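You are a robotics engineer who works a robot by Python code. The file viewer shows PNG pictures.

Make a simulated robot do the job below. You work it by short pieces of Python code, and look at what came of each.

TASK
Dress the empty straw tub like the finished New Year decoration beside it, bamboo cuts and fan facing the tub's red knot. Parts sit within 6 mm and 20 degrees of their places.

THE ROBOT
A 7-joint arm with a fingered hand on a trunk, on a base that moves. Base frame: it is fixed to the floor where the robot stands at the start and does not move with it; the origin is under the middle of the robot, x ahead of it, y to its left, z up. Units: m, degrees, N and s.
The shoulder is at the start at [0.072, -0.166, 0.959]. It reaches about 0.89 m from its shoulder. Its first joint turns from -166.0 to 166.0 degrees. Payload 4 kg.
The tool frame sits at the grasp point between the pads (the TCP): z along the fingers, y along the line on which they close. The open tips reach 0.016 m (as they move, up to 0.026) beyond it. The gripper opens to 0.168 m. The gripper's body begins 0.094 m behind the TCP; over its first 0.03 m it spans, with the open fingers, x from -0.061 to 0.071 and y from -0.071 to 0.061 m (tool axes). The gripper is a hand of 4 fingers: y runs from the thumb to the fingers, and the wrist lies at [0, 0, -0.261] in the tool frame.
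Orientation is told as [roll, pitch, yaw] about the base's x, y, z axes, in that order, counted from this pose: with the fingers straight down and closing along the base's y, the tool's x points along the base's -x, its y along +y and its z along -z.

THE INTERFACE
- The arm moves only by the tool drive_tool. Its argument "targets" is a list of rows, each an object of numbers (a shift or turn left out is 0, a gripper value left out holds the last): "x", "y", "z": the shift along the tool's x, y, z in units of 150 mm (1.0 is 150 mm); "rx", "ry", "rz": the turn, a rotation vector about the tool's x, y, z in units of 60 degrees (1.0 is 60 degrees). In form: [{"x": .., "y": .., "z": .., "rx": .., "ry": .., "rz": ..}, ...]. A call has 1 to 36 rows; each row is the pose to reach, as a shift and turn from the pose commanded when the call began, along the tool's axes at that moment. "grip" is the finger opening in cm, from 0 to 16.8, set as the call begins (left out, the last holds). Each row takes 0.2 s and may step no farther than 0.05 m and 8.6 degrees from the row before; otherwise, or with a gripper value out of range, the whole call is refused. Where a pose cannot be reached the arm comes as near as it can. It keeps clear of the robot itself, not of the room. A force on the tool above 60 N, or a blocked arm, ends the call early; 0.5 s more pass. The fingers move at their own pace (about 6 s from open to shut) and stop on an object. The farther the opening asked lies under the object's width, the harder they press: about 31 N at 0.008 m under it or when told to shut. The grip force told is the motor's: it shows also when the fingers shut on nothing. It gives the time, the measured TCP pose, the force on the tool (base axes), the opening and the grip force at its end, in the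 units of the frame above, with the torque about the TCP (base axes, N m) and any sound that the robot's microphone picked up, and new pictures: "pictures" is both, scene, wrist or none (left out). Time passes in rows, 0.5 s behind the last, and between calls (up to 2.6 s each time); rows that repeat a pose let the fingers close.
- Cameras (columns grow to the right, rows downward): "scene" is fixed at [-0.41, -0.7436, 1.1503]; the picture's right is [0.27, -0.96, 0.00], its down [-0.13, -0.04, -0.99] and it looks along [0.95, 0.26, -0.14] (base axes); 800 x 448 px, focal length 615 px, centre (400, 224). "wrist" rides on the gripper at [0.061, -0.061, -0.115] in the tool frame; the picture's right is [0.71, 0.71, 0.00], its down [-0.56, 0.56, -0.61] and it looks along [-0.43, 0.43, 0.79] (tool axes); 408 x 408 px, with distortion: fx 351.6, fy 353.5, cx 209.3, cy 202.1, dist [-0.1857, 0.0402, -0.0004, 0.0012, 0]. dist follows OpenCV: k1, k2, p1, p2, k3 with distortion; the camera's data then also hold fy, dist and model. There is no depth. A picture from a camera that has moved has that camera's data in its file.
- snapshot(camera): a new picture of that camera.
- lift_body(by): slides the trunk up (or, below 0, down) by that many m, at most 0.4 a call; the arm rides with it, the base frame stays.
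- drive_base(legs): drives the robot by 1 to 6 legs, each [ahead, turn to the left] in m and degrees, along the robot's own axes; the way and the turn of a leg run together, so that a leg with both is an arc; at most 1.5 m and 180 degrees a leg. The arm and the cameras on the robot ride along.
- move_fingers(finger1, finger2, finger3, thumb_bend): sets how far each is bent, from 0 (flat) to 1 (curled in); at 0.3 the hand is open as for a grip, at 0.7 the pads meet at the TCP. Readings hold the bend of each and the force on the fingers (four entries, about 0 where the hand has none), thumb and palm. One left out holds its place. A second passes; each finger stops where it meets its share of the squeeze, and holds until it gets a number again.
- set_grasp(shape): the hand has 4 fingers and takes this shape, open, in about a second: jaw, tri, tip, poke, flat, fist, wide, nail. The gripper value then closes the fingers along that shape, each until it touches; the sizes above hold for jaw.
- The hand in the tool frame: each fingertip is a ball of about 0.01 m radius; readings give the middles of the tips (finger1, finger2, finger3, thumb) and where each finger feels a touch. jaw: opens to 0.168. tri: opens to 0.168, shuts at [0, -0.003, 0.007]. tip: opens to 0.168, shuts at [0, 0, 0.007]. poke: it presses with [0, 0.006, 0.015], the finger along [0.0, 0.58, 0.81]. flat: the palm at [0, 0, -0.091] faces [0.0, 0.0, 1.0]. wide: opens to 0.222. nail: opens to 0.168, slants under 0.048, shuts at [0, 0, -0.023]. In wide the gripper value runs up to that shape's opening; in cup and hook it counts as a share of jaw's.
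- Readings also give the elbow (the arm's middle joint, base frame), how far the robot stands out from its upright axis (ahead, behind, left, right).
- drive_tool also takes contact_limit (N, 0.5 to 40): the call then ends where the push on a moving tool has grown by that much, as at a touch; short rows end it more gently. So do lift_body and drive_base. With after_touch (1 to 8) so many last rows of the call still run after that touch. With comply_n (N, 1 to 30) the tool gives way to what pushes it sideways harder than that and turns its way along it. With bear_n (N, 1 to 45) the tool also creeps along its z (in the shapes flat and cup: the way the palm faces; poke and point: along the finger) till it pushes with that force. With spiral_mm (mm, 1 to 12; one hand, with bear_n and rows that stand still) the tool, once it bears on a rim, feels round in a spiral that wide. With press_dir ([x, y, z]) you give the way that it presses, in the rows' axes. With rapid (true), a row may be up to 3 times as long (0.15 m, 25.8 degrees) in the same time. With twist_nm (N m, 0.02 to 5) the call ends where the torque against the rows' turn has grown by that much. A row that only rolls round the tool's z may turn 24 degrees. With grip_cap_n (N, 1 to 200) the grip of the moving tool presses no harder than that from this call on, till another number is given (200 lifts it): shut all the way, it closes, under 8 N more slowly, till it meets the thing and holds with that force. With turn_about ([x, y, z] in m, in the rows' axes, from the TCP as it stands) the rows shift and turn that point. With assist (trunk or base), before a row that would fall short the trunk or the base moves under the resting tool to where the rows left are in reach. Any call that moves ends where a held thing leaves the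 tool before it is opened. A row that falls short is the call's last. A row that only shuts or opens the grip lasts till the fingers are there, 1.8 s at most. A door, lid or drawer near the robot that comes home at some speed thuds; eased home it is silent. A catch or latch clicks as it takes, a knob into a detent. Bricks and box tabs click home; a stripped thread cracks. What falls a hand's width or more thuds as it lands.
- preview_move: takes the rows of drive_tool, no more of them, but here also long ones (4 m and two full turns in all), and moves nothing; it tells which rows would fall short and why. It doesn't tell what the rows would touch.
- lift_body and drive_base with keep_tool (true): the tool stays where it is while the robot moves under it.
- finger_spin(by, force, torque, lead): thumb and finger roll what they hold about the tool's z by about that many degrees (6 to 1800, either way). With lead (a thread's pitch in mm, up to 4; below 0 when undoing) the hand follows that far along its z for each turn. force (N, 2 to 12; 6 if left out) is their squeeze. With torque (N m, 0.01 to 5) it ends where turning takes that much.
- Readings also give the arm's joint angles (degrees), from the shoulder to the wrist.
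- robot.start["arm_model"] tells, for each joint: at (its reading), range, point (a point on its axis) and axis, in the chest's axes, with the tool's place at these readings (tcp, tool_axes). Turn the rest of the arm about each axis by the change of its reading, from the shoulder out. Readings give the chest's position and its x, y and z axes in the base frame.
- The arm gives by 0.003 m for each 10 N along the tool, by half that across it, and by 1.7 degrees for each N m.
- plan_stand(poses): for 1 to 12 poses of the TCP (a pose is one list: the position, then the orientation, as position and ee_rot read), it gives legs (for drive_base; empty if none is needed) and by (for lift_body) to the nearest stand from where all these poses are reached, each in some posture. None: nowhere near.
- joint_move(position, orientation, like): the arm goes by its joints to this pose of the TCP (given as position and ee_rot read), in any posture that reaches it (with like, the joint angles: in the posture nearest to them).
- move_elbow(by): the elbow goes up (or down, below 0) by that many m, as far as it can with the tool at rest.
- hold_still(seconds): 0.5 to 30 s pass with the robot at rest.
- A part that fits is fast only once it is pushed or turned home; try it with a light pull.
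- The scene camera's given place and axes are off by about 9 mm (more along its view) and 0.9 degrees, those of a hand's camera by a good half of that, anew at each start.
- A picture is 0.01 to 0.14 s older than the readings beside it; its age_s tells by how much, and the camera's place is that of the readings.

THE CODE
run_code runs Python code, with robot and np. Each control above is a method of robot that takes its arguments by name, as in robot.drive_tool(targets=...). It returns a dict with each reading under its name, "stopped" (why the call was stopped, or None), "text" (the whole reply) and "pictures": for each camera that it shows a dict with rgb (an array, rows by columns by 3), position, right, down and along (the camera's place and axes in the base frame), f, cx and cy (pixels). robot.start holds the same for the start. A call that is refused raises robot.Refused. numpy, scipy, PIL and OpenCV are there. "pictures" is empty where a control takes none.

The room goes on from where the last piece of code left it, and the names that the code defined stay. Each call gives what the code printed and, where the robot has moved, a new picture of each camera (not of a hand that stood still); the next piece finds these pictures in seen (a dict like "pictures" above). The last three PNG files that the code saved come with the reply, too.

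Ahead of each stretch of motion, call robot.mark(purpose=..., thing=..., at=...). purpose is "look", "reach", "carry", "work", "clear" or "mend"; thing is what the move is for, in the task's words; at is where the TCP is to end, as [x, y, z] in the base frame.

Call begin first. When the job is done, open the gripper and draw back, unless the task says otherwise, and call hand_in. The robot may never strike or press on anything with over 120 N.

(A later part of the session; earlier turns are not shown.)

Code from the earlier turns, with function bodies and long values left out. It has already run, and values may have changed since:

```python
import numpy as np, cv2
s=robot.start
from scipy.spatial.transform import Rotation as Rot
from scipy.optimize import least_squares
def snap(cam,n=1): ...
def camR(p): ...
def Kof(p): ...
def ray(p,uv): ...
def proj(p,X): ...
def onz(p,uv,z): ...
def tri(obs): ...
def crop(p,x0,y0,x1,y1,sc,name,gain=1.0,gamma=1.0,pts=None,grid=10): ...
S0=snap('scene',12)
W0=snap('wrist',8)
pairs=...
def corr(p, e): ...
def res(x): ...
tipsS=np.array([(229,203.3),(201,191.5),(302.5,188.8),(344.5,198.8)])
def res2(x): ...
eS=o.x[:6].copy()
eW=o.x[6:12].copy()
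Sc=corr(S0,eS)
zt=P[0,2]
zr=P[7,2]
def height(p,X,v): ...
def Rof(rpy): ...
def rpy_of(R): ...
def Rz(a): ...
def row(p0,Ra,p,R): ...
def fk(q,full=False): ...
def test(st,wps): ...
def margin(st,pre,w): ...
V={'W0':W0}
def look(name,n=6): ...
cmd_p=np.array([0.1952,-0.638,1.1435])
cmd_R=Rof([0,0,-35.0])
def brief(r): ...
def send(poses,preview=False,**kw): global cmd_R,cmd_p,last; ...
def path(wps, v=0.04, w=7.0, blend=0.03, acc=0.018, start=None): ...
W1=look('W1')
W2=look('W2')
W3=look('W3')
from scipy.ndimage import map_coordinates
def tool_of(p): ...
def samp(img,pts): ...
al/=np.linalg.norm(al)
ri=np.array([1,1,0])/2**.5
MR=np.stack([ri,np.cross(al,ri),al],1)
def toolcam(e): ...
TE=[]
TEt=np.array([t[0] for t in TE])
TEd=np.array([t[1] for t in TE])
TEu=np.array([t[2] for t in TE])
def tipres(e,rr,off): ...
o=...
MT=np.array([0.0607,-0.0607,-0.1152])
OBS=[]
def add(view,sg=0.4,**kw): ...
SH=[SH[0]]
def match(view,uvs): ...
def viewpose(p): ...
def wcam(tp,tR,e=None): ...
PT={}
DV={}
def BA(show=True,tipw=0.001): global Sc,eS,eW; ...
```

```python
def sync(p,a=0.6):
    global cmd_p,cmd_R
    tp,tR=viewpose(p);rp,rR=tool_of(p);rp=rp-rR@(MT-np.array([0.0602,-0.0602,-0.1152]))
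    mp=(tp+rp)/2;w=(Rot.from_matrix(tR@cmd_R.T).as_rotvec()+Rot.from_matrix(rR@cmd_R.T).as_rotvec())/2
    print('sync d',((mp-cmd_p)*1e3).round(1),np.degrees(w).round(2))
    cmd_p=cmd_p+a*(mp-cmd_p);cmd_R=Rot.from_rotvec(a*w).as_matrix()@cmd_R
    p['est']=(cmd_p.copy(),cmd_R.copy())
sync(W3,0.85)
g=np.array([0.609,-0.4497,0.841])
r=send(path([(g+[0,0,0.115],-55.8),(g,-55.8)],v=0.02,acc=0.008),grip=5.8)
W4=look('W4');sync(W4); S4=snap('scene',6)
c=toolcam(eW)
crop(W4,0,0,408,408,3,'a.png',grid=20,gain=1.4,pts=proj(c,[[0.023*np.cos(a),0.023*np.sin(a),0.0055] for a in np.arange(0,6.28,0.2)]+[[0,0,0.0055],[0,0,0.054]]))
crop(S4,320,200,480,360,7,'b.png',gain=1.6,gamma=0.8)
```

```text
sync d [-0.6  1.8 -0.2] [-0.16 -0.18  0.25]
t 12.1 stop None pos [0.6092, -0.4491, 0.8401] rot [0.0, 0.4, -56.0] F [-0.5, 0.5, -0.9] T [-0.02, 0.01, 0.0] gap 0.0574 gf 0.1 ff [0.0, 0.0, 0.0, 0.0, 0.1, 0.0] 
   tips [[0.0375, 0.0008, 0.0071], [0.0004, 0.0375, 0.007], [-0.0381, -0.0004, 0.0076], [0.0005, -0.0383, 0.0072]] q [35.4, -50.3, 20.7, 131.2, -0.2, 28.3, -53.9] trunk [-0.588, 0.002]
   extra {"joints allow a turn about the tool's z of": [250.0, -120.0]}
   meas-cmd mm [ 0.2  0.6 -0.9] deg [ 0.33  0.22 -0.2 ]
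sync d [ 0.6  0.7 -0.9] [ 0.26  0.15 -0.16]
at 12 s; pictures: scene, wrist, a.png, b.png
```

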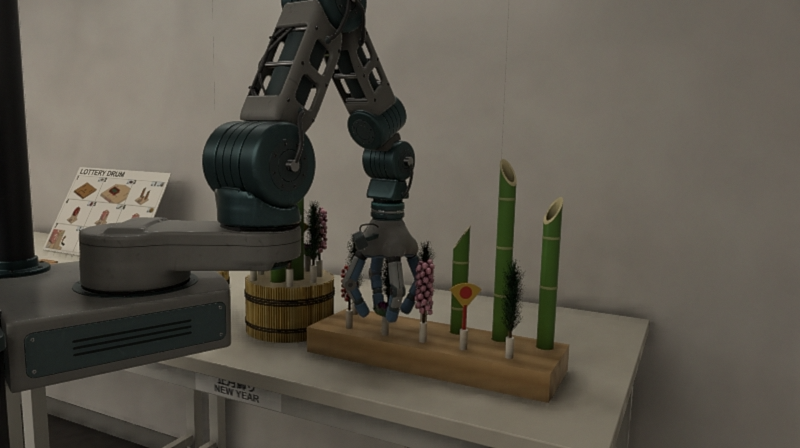

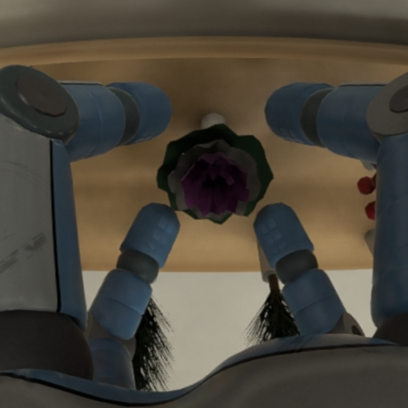

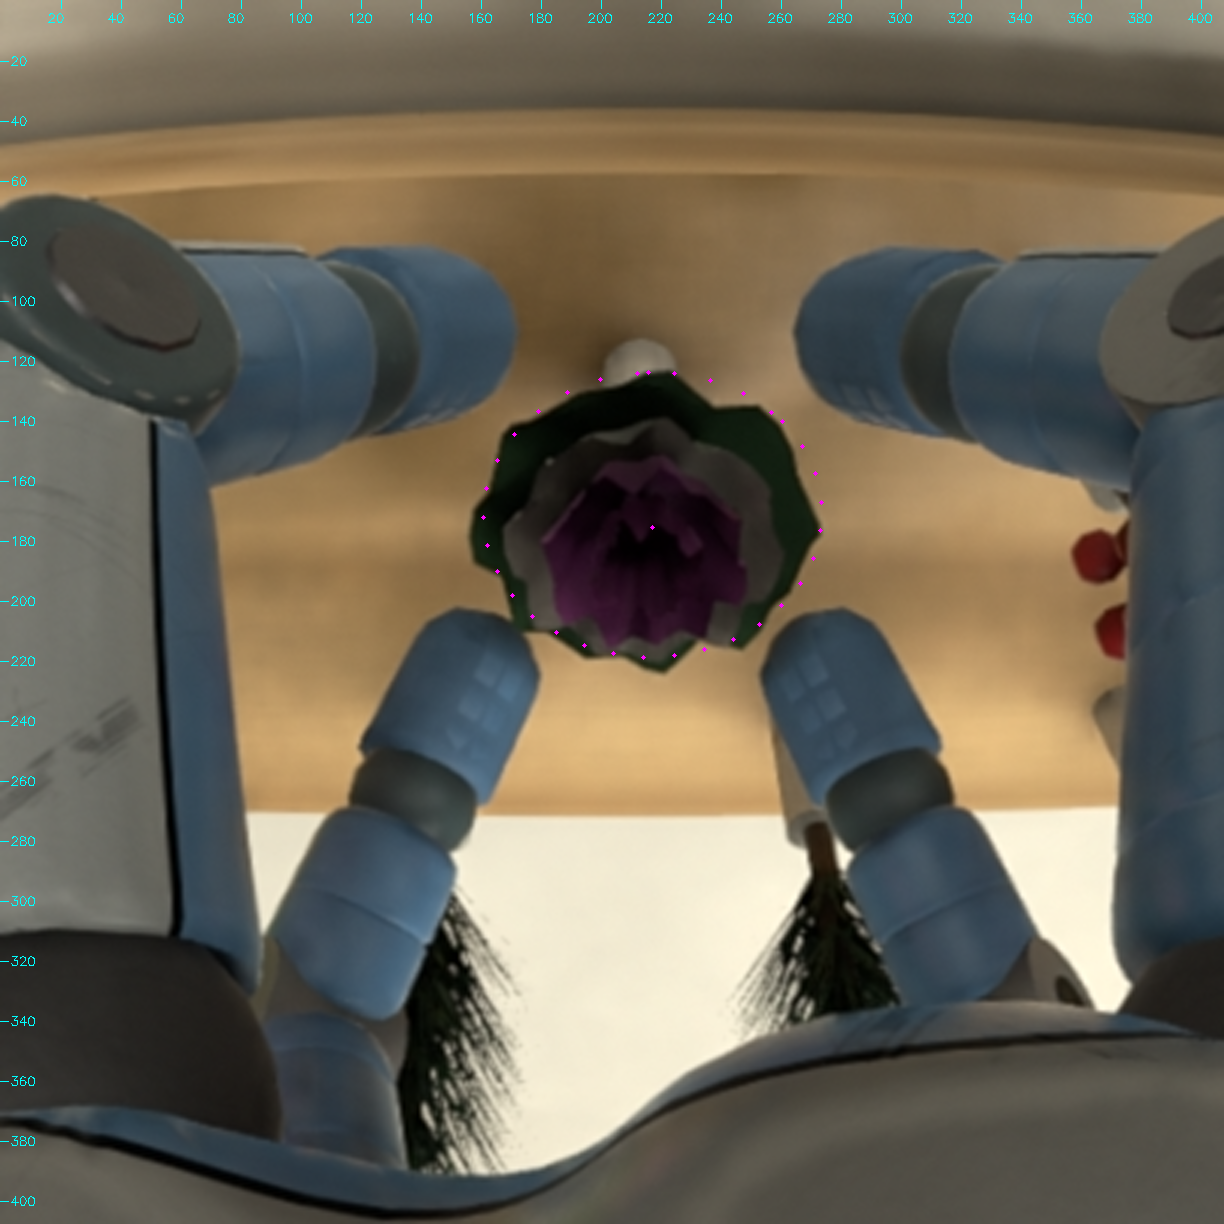

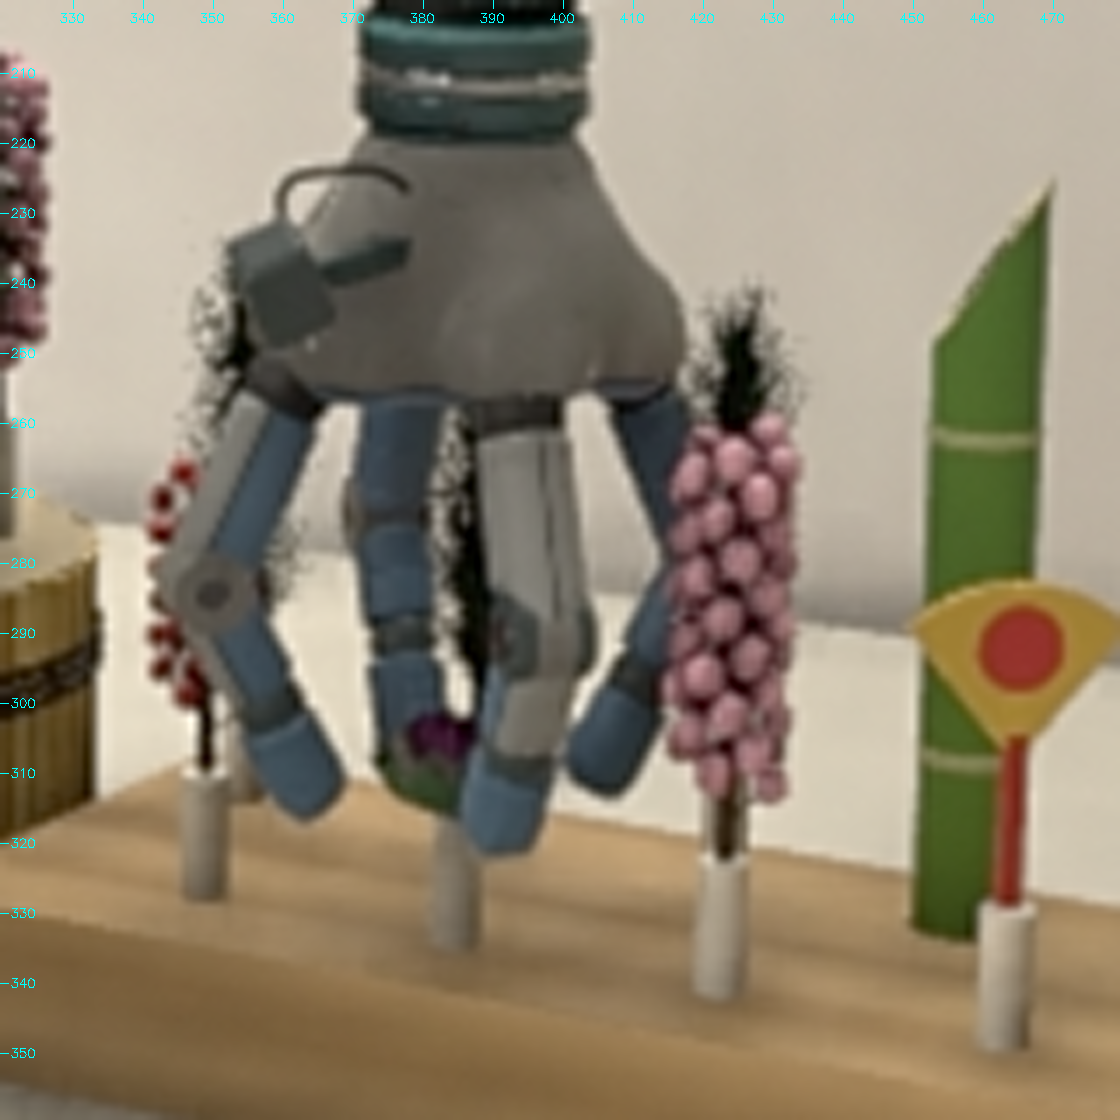

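```python
r=send([(g,Rof([0,0,-55.8]))],grip=2.6,grip_cap_n=10)
print(r['text'])
W5=look('W5');sync(W5,0.15)
crop(W5,110,60,320,270,5,'a.png',grid=20,gain=1.6)
```

```text
t 12.8 stop None pos [0.608, -0.4516, 0.8401] rot [0.0, 0.3, -56.0] F [-0.5, -0.4, -0.1] T [0.01, 0.02, 0.02] gap 0.0327 gf 9.7 ff [0.0, 0.2, 0.1, 0.1, 0.1, 0.0] 
   tips [[0.0247, -0.0008, 0.0053], [0.0004, 0.0266, 0.0058], [-0.0245, 0.0001, 0.0062], [0.0003, -0.0246, 0.0056]] q [35.5, -50.2, 20.7, 131.2, -0.2, 28.3, -54.1] trunk [-0.588, 0.002]
   extra {"joints allow a turn about the tool's z of": [250.0, -120.0]}
   meas-cmd mm [-1.  -1.9 -0.9] deg [ 0.25  0.17 -0.2 ]
time: 12.8
position: [0.608, -0.4516, 0.8401]
ee_rot: [0.0, 0.3, -56.0]
wrist_force: [-0.5, -0.4, -0.1]
wrist_torque: [0.01, 0.02, 0.02]
finger_gap: 0.0327
gripper_force: 9.7
shape: jaw
bend: [0.62, 0.62, 0.62, 0.62]
finger forces: [0.0, 0.2, 0.1, 0.1, 0.1, 0.0]
fingertips: [[0.0247, -0.0008, 0.0053], [0.0004, 0.0266, 0.0058], [-0.0245, 0.0001, 0.0062], [0.0003, -0.0246, 0.0056]]
joint angles: [35.5, -50.2, 20.7, 131.2, -0.2, 28.3, -54.1]
elbow: [0.4539, -0.3937, 1.338]
joints allow a turn about the tool's z of: [250.0, -120.0]
trunk travel left (down, up): [-0.588, 0.002]
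robot x, y, heading: [0.2277, -0.1611, -34.8]
stands out: [0.551, 0.255, 0.267, 0.267]
chest position: [0.2302, -0.159, 1.1042]
chest axes: [[0.8197, -0.5728, 0.0], [0.5728, 0.8197, -0.0001], [0.0001, 0.0, 1.0]]
sync d [-0.2 -1.2 -0.4] [ 0.29  0.11 -0.23]
at 13 s; pictures: scene, wrist, a.png
```

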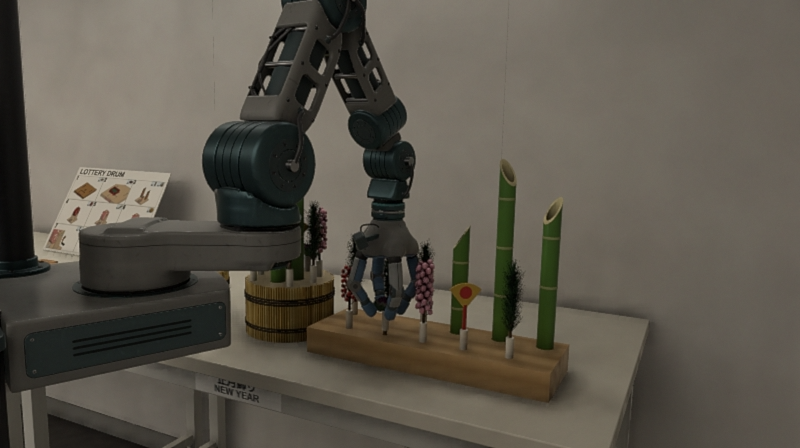

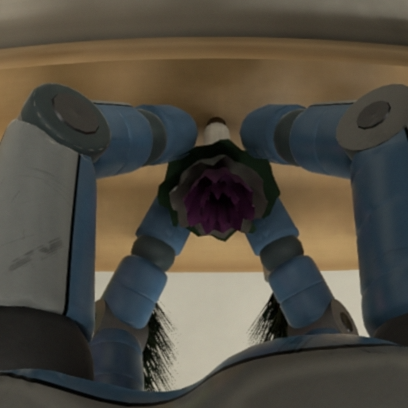

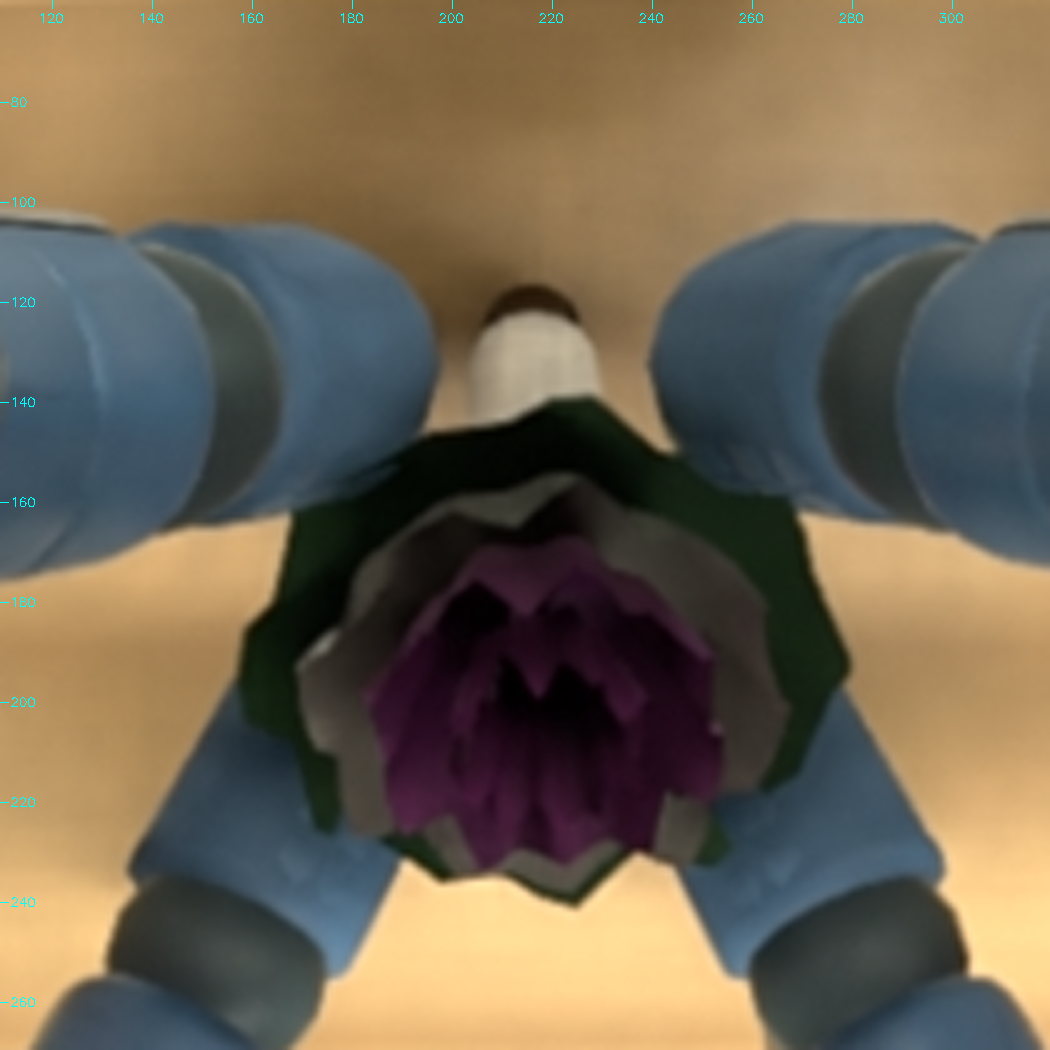

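```python
Rg=Rof([0,0,-55.8])
r=send([(g-[0,0,z],Rg) for z in (0.006,0.012,0.015,0.015,0.015)],grip=0,grip_cap_n=14)
W6=look('W6'); S6=snap('scene',6)
crop(W6,110,60,320,290,5,'a.png',grid=20,gain=1.6)
crop(S6,330,250,450,350,9,'b.png',gain=1.6,gamma=0.8)
```

```text
t 14.2 stop None pos [0.6072, -0.4493, 0.8267] rot [0.0, 0.3, -56.0] F [0.3, 0.8, 0.4] T [0.0, -0.03, 0.02] gap 0.0208 gf 13.8 ff [10.1, 8.7, 10.1, 0.0, 9.4, 0.0] 
   tips [[0.0127, -0.0004, 0.004], [-0.0001, 0.0121, 0.0031], [-0.0131, -0.0001, 0.0046], [0.0, -0.0149, 0.0046]] q [35.3, -50.2, 23.3, 131.3, -0.2, 25.5, -54.0] trunk [-0.588, 0.002]
   extra {'mean force': [0.21, -0.31, 0.17], 'touch': [[0.0062, -0.0005, 0.0016], [0.0003, 0.0064, 0.0016], [-0.0073, -0.0005, 0.0013], [-0.0001, -0.0085, 0.0035]], "joints allow a turn about the tool's z of": [250.0, -120.0]}
   meas-cmd mm [-1.8  0.4  0.7] deg [ 0.25  0.17 -0.2 ]
at 14 s; pictures: scene, wrist, a.png, b.png
```

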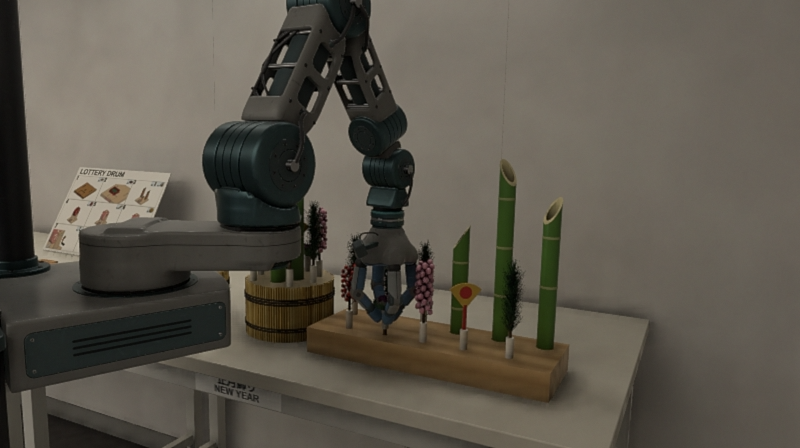

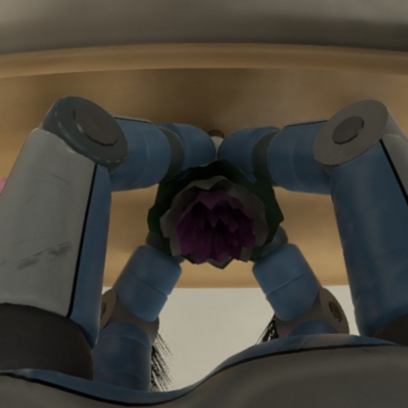

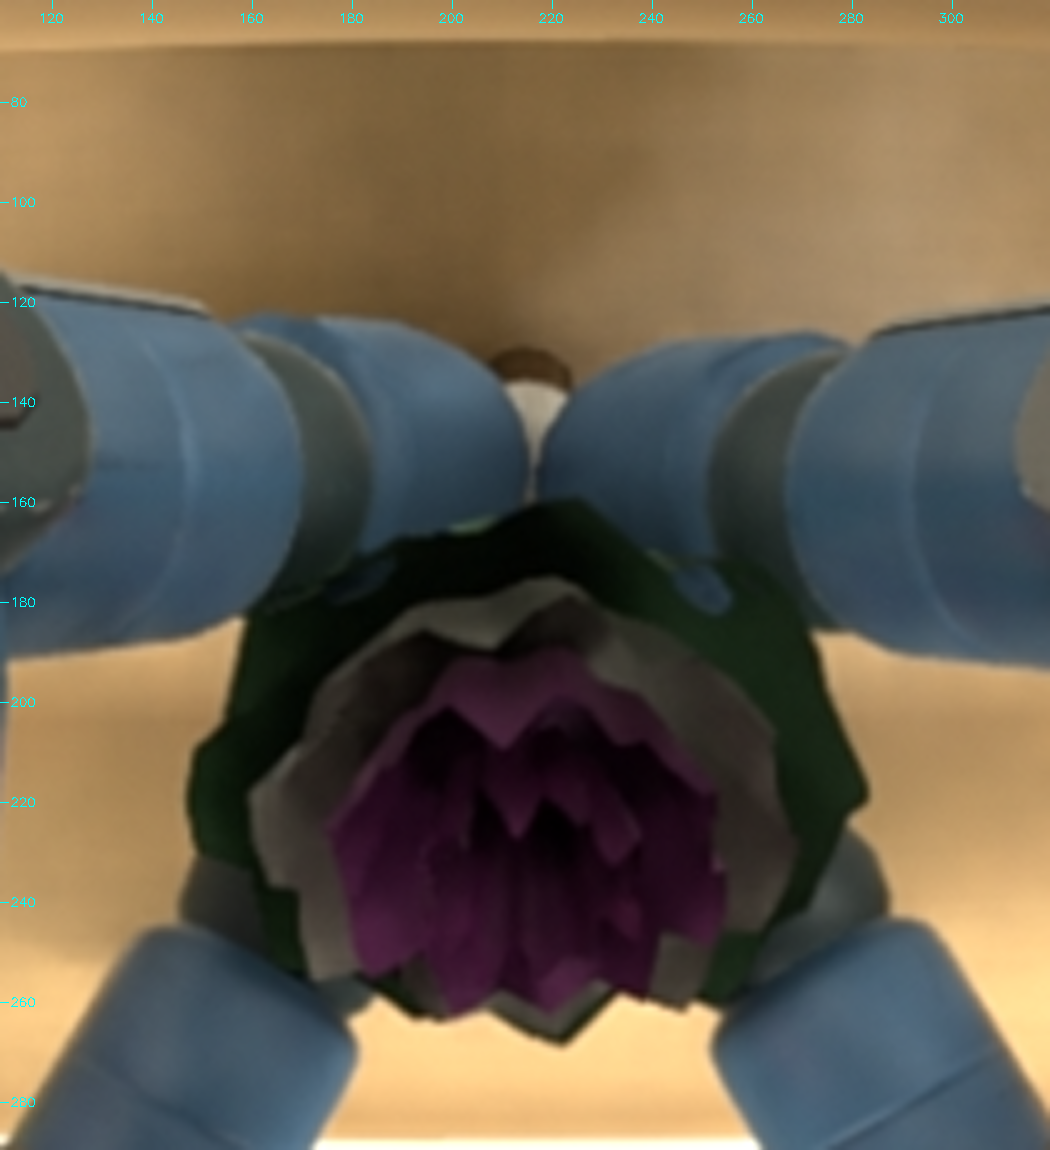

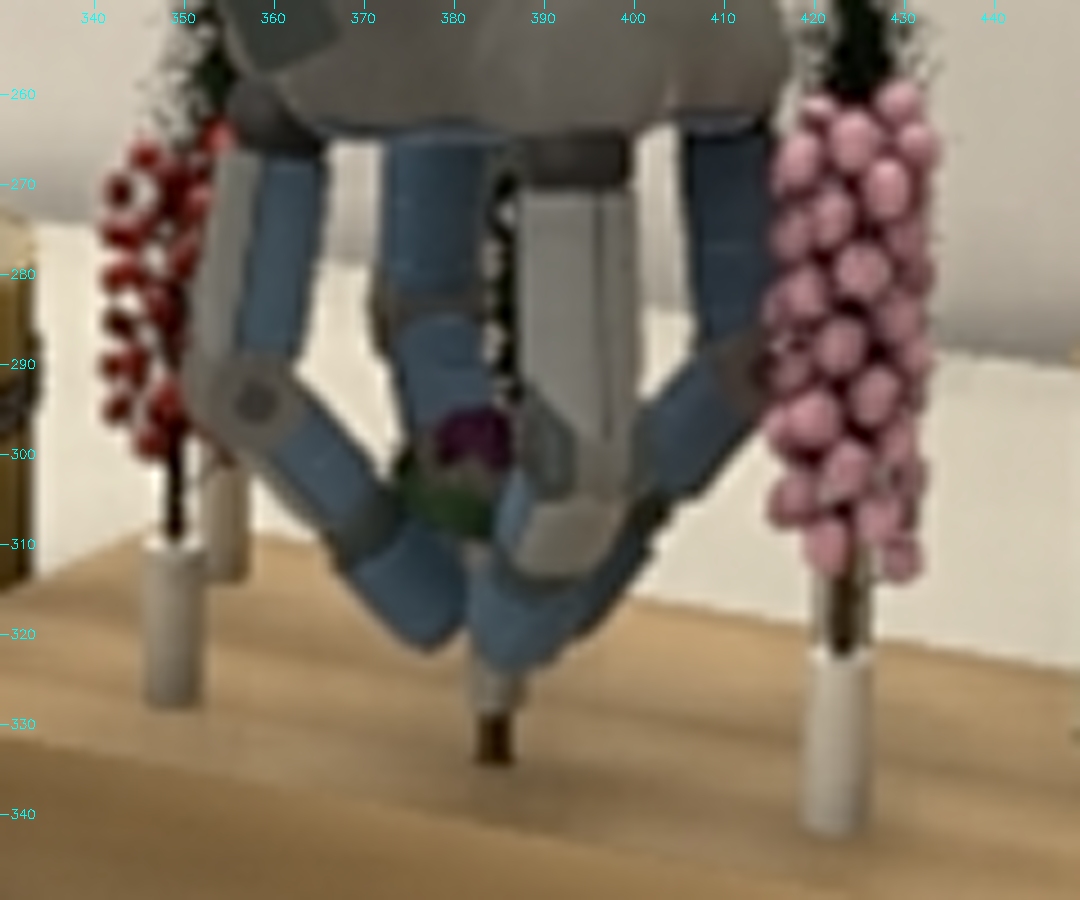

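```python
robot.mark(purpose='carry',thing='ornamental cabbage to the front hole of the empty tub',at=[0.64,0.031,0.88])
r=send(path([(g+[0,0,0.045],-55.8)],v=0.016,acc=0.008))
W7=look('W7'); S7=snap('scene',10);sync(W7,0.15)
crop(W7,150,40,280,180,8,'a.png',grid=10,gain=1.4)
crop(S7,350,260,420,350,12,'b.png',gain=1.6,gamma=0.8)
```

```text
t 15.8 stop None pos [0.608, -0.4515, 0.8873] rot [0.1, 0.3, -56.0] F [0.0, -0.4, -0.6] T [0.01, 0.01, 0.0] gap 0.0213 gf 13.9 ff [10.2, 8.5, 10.1, 0.0, 9.5, 0.0] 
   tips [[0.0127, -0.0004, 0.004], [-0.0001, 0.0121, 0.0031], [-0.0131, -0.0001, 0.0046], [0.0, -0.0149, 0.0046]] q [35.4, -50.0, 12.0, 130.6, -0.2, 37.5, -54.2] trunk [-0.588, 0.002]
   extra {'touch': [[0.007, 0.0006, 0.0025], [-0.0003, 0.0065, 0.0025], [-0.007, 0.0003, 0.0016], [0.0, -0.0097, 0.003]], "joints allow a turn about the tool's z of": [250.0, -120.0]}
   meas-cmd mm [-1.  -1.8  1.3] deg [ 0.3   0.09 -0.2 ]
sync d [-0.8 -0.7  1.3] [ 0.27  0.06 -0.2 ]
at 16 s; pictures: scene, wrist, a.png, b.png
```

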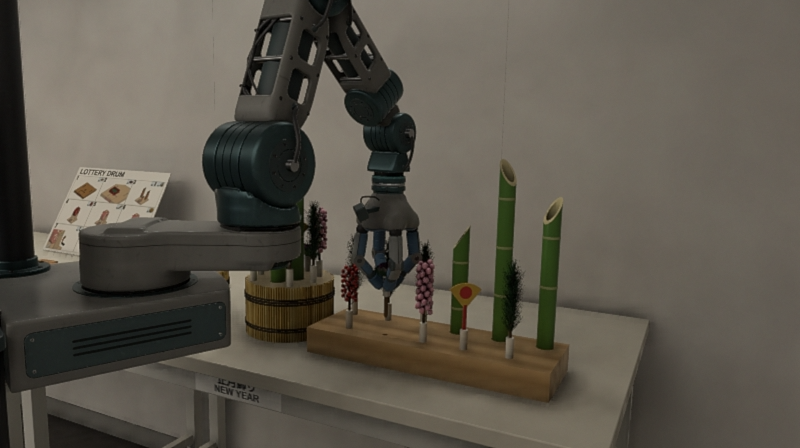

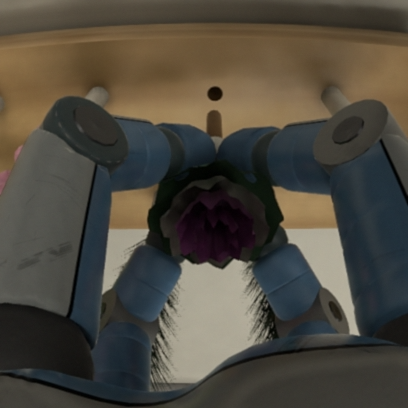

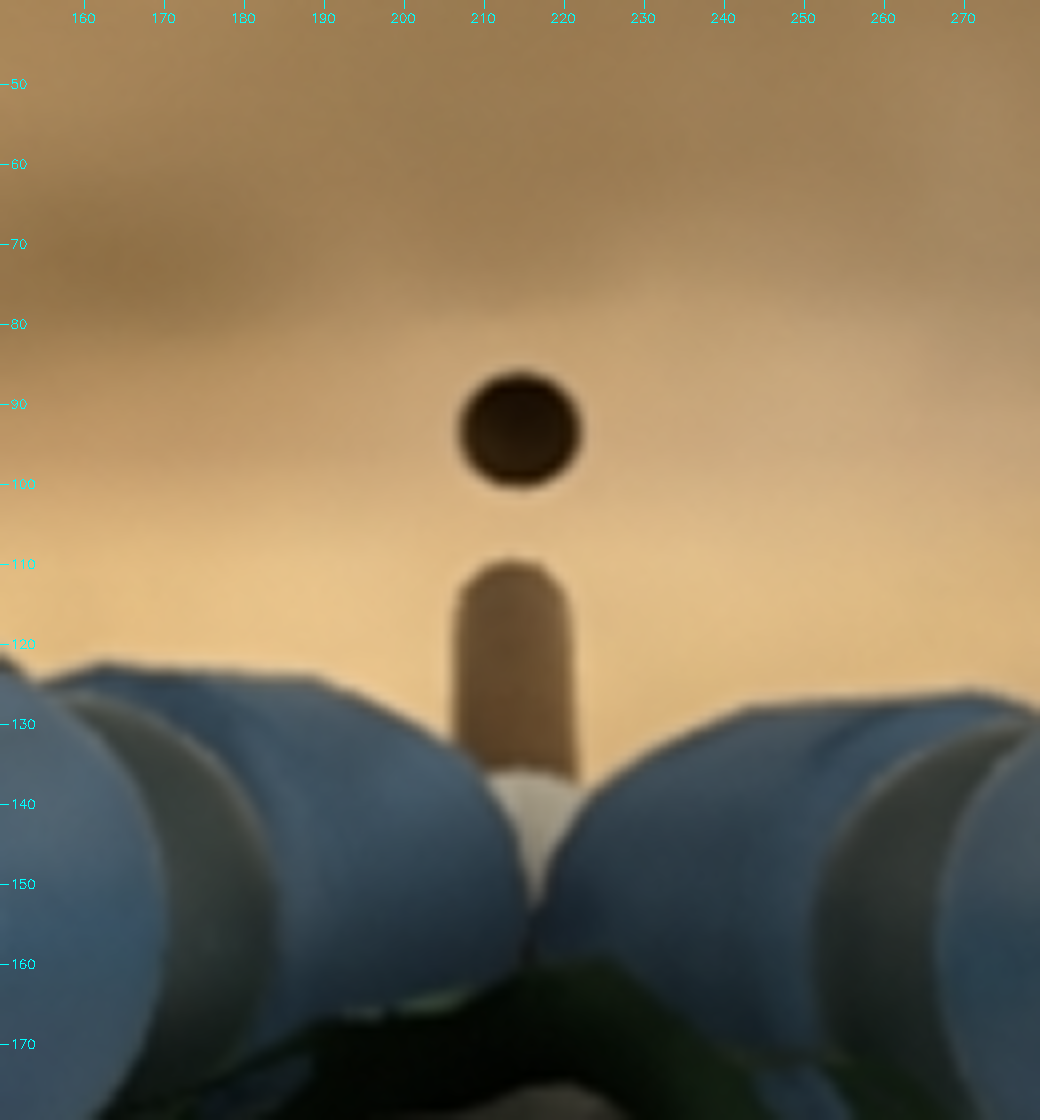

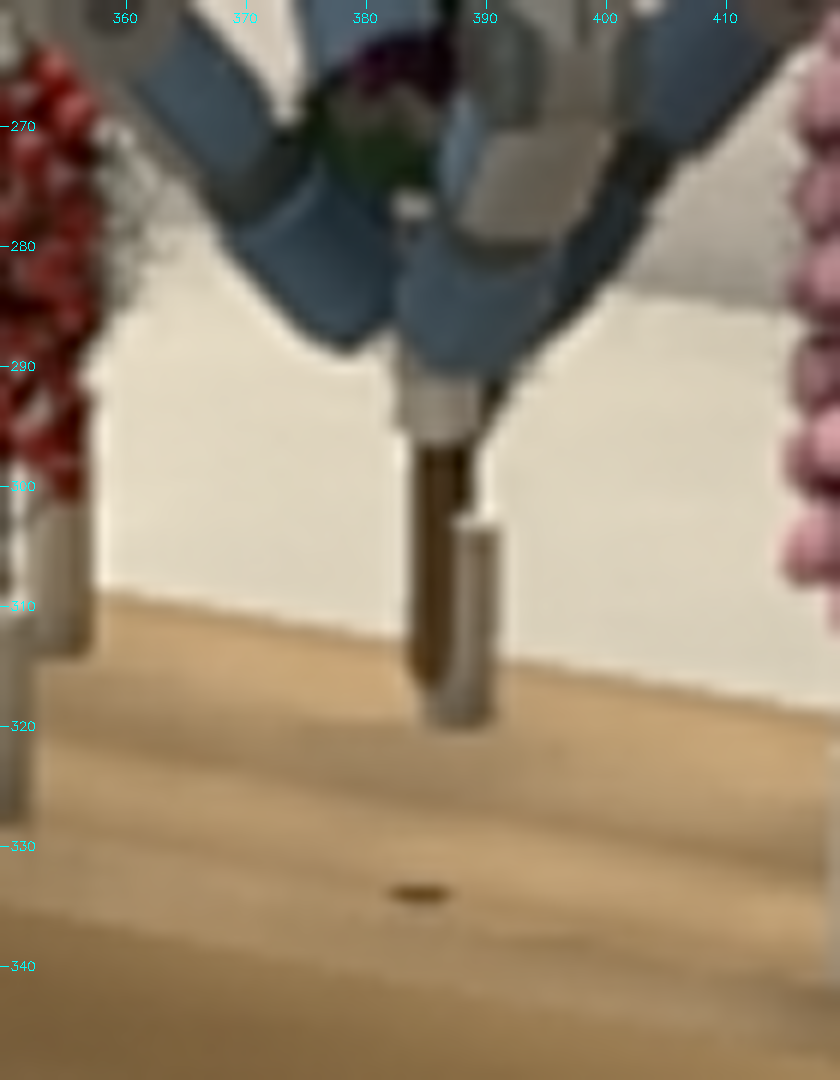

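```python
def blob(p,uv,rad):
    a=p['avg'].mean(2);u=np.array(uv,float)
    for it in range(3):
        an=np.arange(0,2*np.pi,np.pi/24);rr=np.arange(0.4*rad,1.7*rad+1,0.05);E=[]
        for t in an:
            pts=u+rr[:,None]*[np.cos(t),np.sin(t)];v=map_coordinates(a,[pts[:,1],pts[:,0]],order=3,mode='nearest',prefilter=False)
            E.append(pts[np.argmax(np.gradient(v))])
        E=np.array(E,np.float32);el=cv2.fitEllipse(E);u=np.array(el[0])
    return u,np.array(el[1])
u,sz=blob(W7,(214.5,93),7.3);print(u,sz)
add('W7',0.25,cab_h=u);add('S',0.3,cab_h=(384.4,334));add('W4',0.7,cab_b=(213,124),cv1=(273.5,176),cv2=(220.5,224));add('W4',1.2,cabC=(215,174.5))
c7=wcam(*viewpose(W7));X,e=tri([(c7,(213.5,116.2)),(Sc,(385.3,315))]);tp,tR=viewpose(W7);print(X,e,tR.T@(X-tp),'hole',onz(c7,u,0.787),sz*np.linalg.norm(onz(c7,u,0.787)-c7['position'])/352/1.02)
zr,zt,z0=0.787,0.8517,0.740
for k,(uv,v) in {'p1':((253,279.5),200),'p2':((260.4,273.6),197),'p3':((289,285.6),203),'p4':((313,281.7),201),'plum':((318.7,275.8),207),'cab':((307,270.5),243.5),'tall':((277.4,280.8),128.5),'mid':((296.3,278.5),159.5)}.items():
    X=onz(Sc,uv,zt); print('model',k,X.round(4),'h',round(height(Sc,X,v)-zt,4))
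print('cab hole',onz(Sc,(162.5,273.9),zt))
pp=path([((0.605,-0.449,0.93),-55.8),((0.555,-0.425,1.0),-52),((0.55,-0.20,1.02),-45)],blend=0.05,v=0.035);print(len(pp),send(pp,preview=True))
r=send(pp)
W8=look('W8');sync(W8,0.15)
crop(W8,0,0,408,408,3,'a.png',grid=20,gain=1.3)
```

```text
[214.52403259  93.40675354] [14.11085701 14.99582672]
[ 0.60790669 -0.45054593  0.82334492] [array([-0.8,  0.6]), array([-0.3,  0.1])] [-0.00151198 -0.00062786  0.06404301] hole [ 0.60846209 -0.44911795  0.787     ] [0.0090063  0.00957113]
model p1 [ 0.6596 -0.161   0.8517] h 0.159
model p2 [ 0.7101 -0.1505  0.8517] h 0.159
model p3 [ 0.6402 -0.248   0.8517] h 0.1595
model p4 [ 0.6846 -0.2787  0.8517] h 0.1605
model plum [ 0.7345 -0.2699  0.8517] h 0.1425
model cab [ 0.7703 -0.2282  0.8517] h 0.0585
model tall [ 0.6668 -0.2105  0.8517] h 0.2975
model mid [ 0.6972 -0.237   0.8517] h 0.2385
cab hole [0.63811149 0.03094994 0.8517    ]
12 every row is in reach
fingertips at the last pose, as now bent (base frame): [[0.54, -0.191, 1.016], [0.558, -0.192, 1.017], [0.559, -0.21, 1.016], [0.539, -0.211, 1.016]]
t 18.8 stop None pos [0.5489, -0.1988, 1.021] rot [0.1, 0.1, -45.0] F [0.3, 0.7, -0.2] T [0.0, -0.02, 0.02] gap 0.0213 gf 13.6 ff [10.1, 8.5, 10.0, 0.1, 9.5, 0.1] 
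   tips [[0.0127, -0.0004, 0.004], [-0.0001, 0.0121, 0.0031], [-0.0131, -0.0001, 0.0046], [0.0, -0.0149, 0.0046]] q [14.8, -86.1, -24.4, 136.9, -0.3, 67.3, -8.3] trunk [-0.588, 0.002]
   extra {'touch': [[0.007, 0.0004, 0.0024], [-0.0001, 0.0053, 0.0016], [-0.0073, -0.0002, 0.0016], [0.0003, -0.0094, 0.0035]], "joints allow a turn about the tool's z of": [180.0, -160.0]}
   meas-cmd mm [-1.1  1.2  1. ] deg [ 0.14 -0.   -0.  ]
sync d [-1.4  1.4  1.3] [ 0.18 -0.02  0.03]
at 19 s; pictures: scene, wrist, a.png
```

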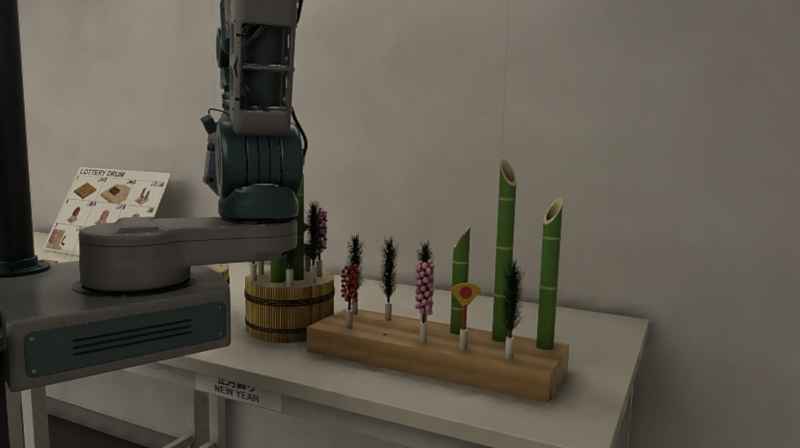

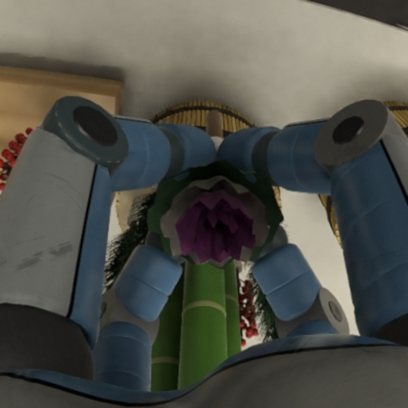

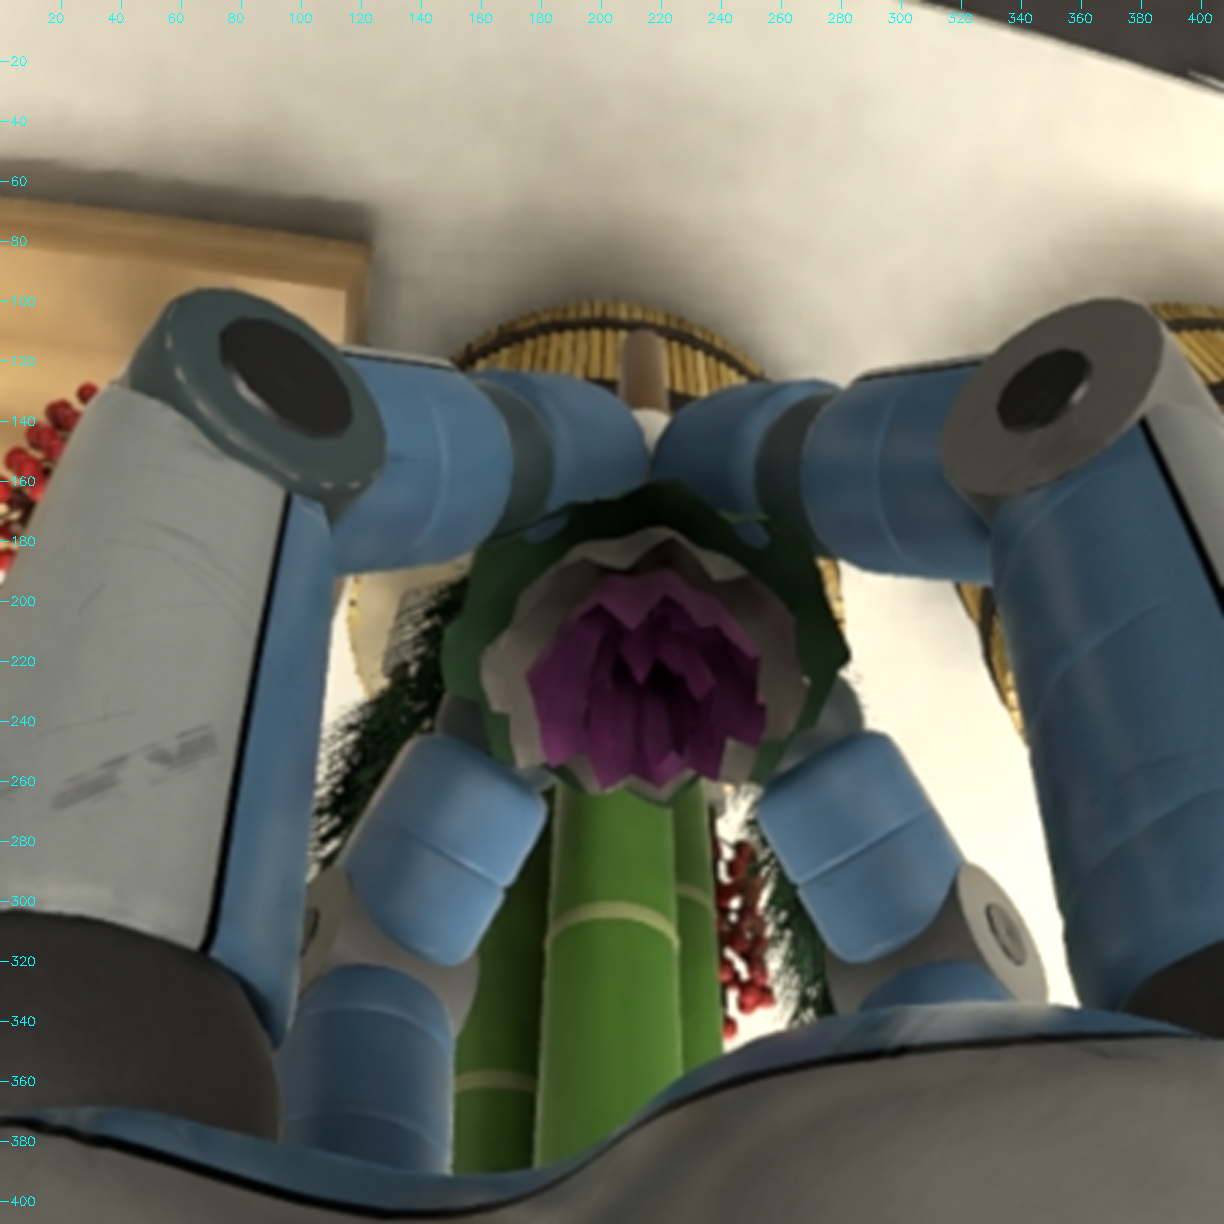

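```python
pp=path([((0.565,-0.08,1.02),-48),((0.636,0.028,0.985),-53),((0.638,0.031,0.95),-53)],blend=0.06,v=0.035,acc=0.012)
r=send(pp)
W9=look('W9');sync(W9,0.15)
c=wcam(*viewpose(W9))
crop(W9,0,0,408,200,3,'a.png',grid=20,gain=1.1,pts=proj(c,[[0.638,0.031,zt],PT['Tfan'],PT['Th1'],PT['knot']]))
```

```text
t 21.5 stop None pos [0.6373, 0.0311, 0.9499] rot [-0.1, -0.1, -52.9] F [0.8, 0.5, 0.5] T [0.01, 0.03, 0.01] gap 0.02 gf 13.5 ff [11.0, 8.5, 11.0, 0.0, 9.4, 0.1] 
   tips [[0.0127, -0.0004, 0.004], [0.0003, 0.0123, 0.0039], [-0.0131, -0.0001, 0.0046], [0.0, -0.0149, 0.0046]] q [-14.7, -74.6, 13.6, 112.7, 0.1, 53.8, 17.0] trunk [-0.588, 0.002]
   extra {'touch': [[0.0063, -0.0014, 0.0024], [0.0, 0.0055, 0.0017], [-0.007, -0.0008, 0.0017], [-0.0001, -0.0089, 0.0032]], "joints allow a turn about the tool's z of": [150.0, -190.0]}
   meas-cmd mm [-0.7  0.1 -0.1] deg [-0.14  0.02  0.1 ]
sync d [-0.4 -0.4 -0.5] [-0.19  0.04  0.19]
at 21 s; pictures: scene, wrist, a.png
```

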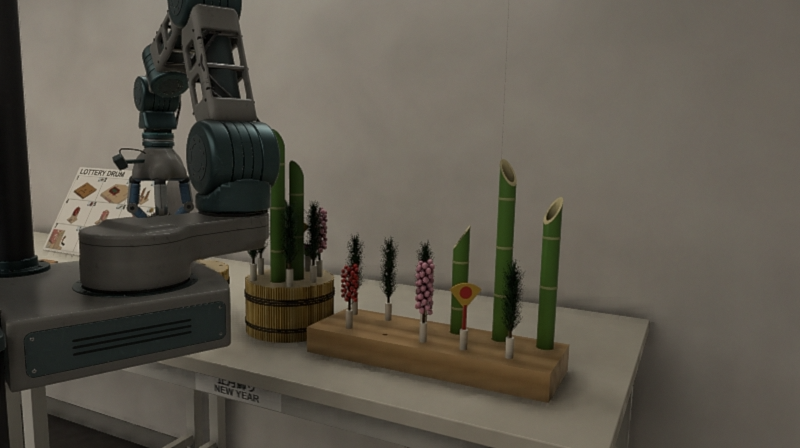

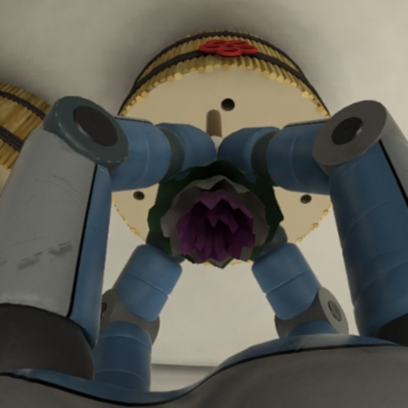

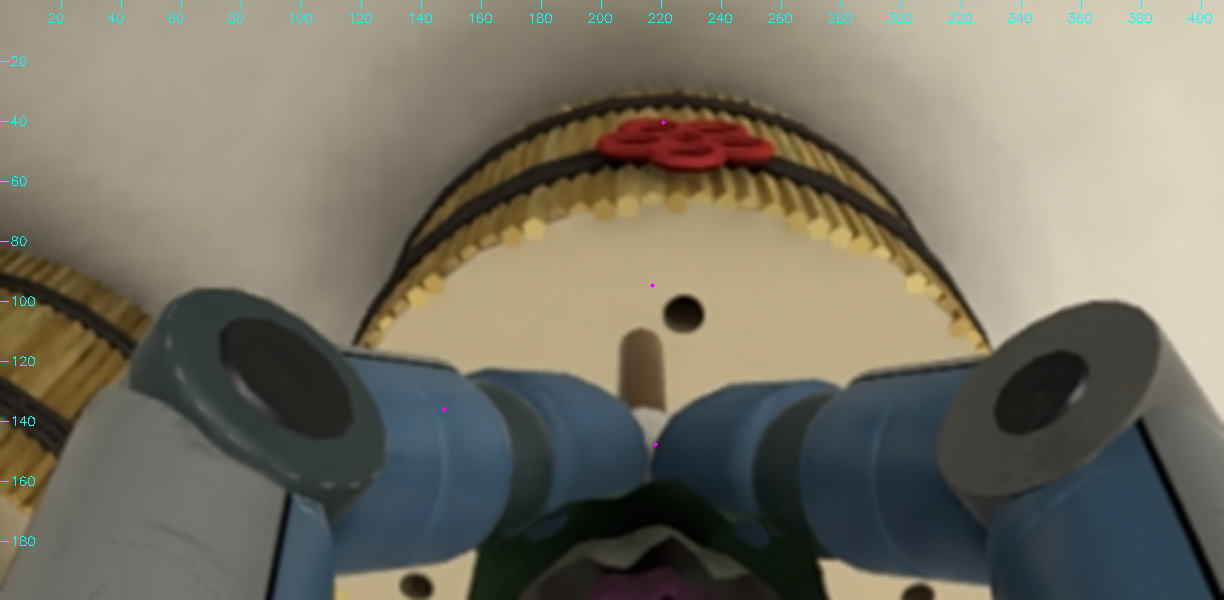

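```python
for k,uv,rad in [('Tcab',(227.7,104.2),6.5),('Th2',(138.7,195),4.8),('Tg2',(305.8,198.7),4.8)]:
    u,sz=blob(W9,uv,rad);print(k,u,sz);add('W9',0.25,**{k:u})
add('S',0.3,Tcab=(162.5,273.9),TB3=(179.2,266.2));add('W9',1.5,knot=(228.7,46.5));add('W8',0.7,rTL=(114.8,96),rBL=(123,81))
BA(show=False)
for k in PT:
    if k[0]=='T' or k.endswith('_b') or k[-1]=='B' or k in('knot','cab_h'): print(k,PT[k].round(4))
crop(W9,180,80,260,160,12,'a.png',grid=10,gain=1.1)
crop(W8,90,60,170,120,12,'b.png',grid=10,gain=1.1)
```

```text
Tcab [227.4234314  104.33220673] [12.51068306 13.46111679]
Th2 [138.35272217 195.21336365] [ 8.4826231  11.19784737]
Tg2 [305.33358765 198.73776245] [ 8.47184563 11.17571068]
cost 43.33956107984318 n 464 eS [-0.61  0.33 -1.31] [ 4.5  0.6 -6.8] eW [-0.1  -0.08 -0.16] [-3.   4.2  4.6] [ 0.01008408 -0.00060802]
W0 rms 0.35 worst knot [0.6 0.8] [ 0.01 -0.07 -0.05] [ 0.4 -0.5 -0.1]
W1 rms 0.19 worst cabC [-0.3  0.5] [-0.02  0.04  0.06] [-0.2  0.4  0.4]
W2 rms 0.16 worst cabC [-0.2 -0.5] [0.05 0.06 0.01] [-0.4  0.4 -0.7]
W3 rms 0.19 worst cabC [-0.1 -0.5] [ 0.02 -0.01  0.01] [-0.1  0.1  0.1]
W4 rms 0.47 worst cabC [0.4 0.9] [ 0.01 -0.   -0.  ] [ 0.  -0.1  0. ]
W7 rms 0.03 worst cab_h [-0.  0.] [-0.01 -0.   -0.  ] [ 0.2 -0.2  0.1]
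W8 rms 0.49 worst rTL [-0.7  0.4] [-0.02 -0.03  0.01] [ 0.4 -0.2  0.2]
W9 rms 0.03 worst knot [-0.1 -0. ] [ 0.    0.01 -0.  ] [-0.2  0.1 -0. ]
S rms 0.18 worst rKR [-0.3  0.8]
TB1 [0.7091 0.0067 0.8496]
TB2 [0.7462 0.0209 0.8496]
Tfan [0.6803 0.0314 0.8496]
Th1 [ 0.6649 -0.0148  0.8495]
Th2 [ 0.7093 -0.0383  0.8495]
Th3 [ 0.7602 -0.0258  0.8495]
Tmp1 [ 0.6627 -0.159   0.8495]
Tmp2 [ 0.7144 -0.1484  0.8495]
berry_b [ 0.623  -0.376   0.7872]
cab_b [ 0.6087 -0.4498  0.7871]
fan_b [ 0.5809 -0.597   0.7871]
knot [0.6168 0.0419 0.8193]
midB [ 0.6364 -0.7307  0.787 ]
p1_b [ 0.709  -0.3571  0.7872]
p2_b [ 0.6942 -0.4306  0.7871]
p3_b [ 0.6804 -0.5041  0.7872]
p4_b [ 0.566  -0.6758  0.7872]
plum_b [ 0.5951 -0.523   0.7871]
shortB [ 0.6663 -0.573   0.787 ]
tallB [ 0.6514 -0.6516  0.787 ]
TB3 [0.716  0.0468 0.8495]
Tcab [0.6459 0.0369 0.8495]
Tg2 [0.729  0.0889 0.8495]
cab_h [ 0.6087 -0.4494  0.787 ]
at 21 s; pictures: a.png, b.png
```

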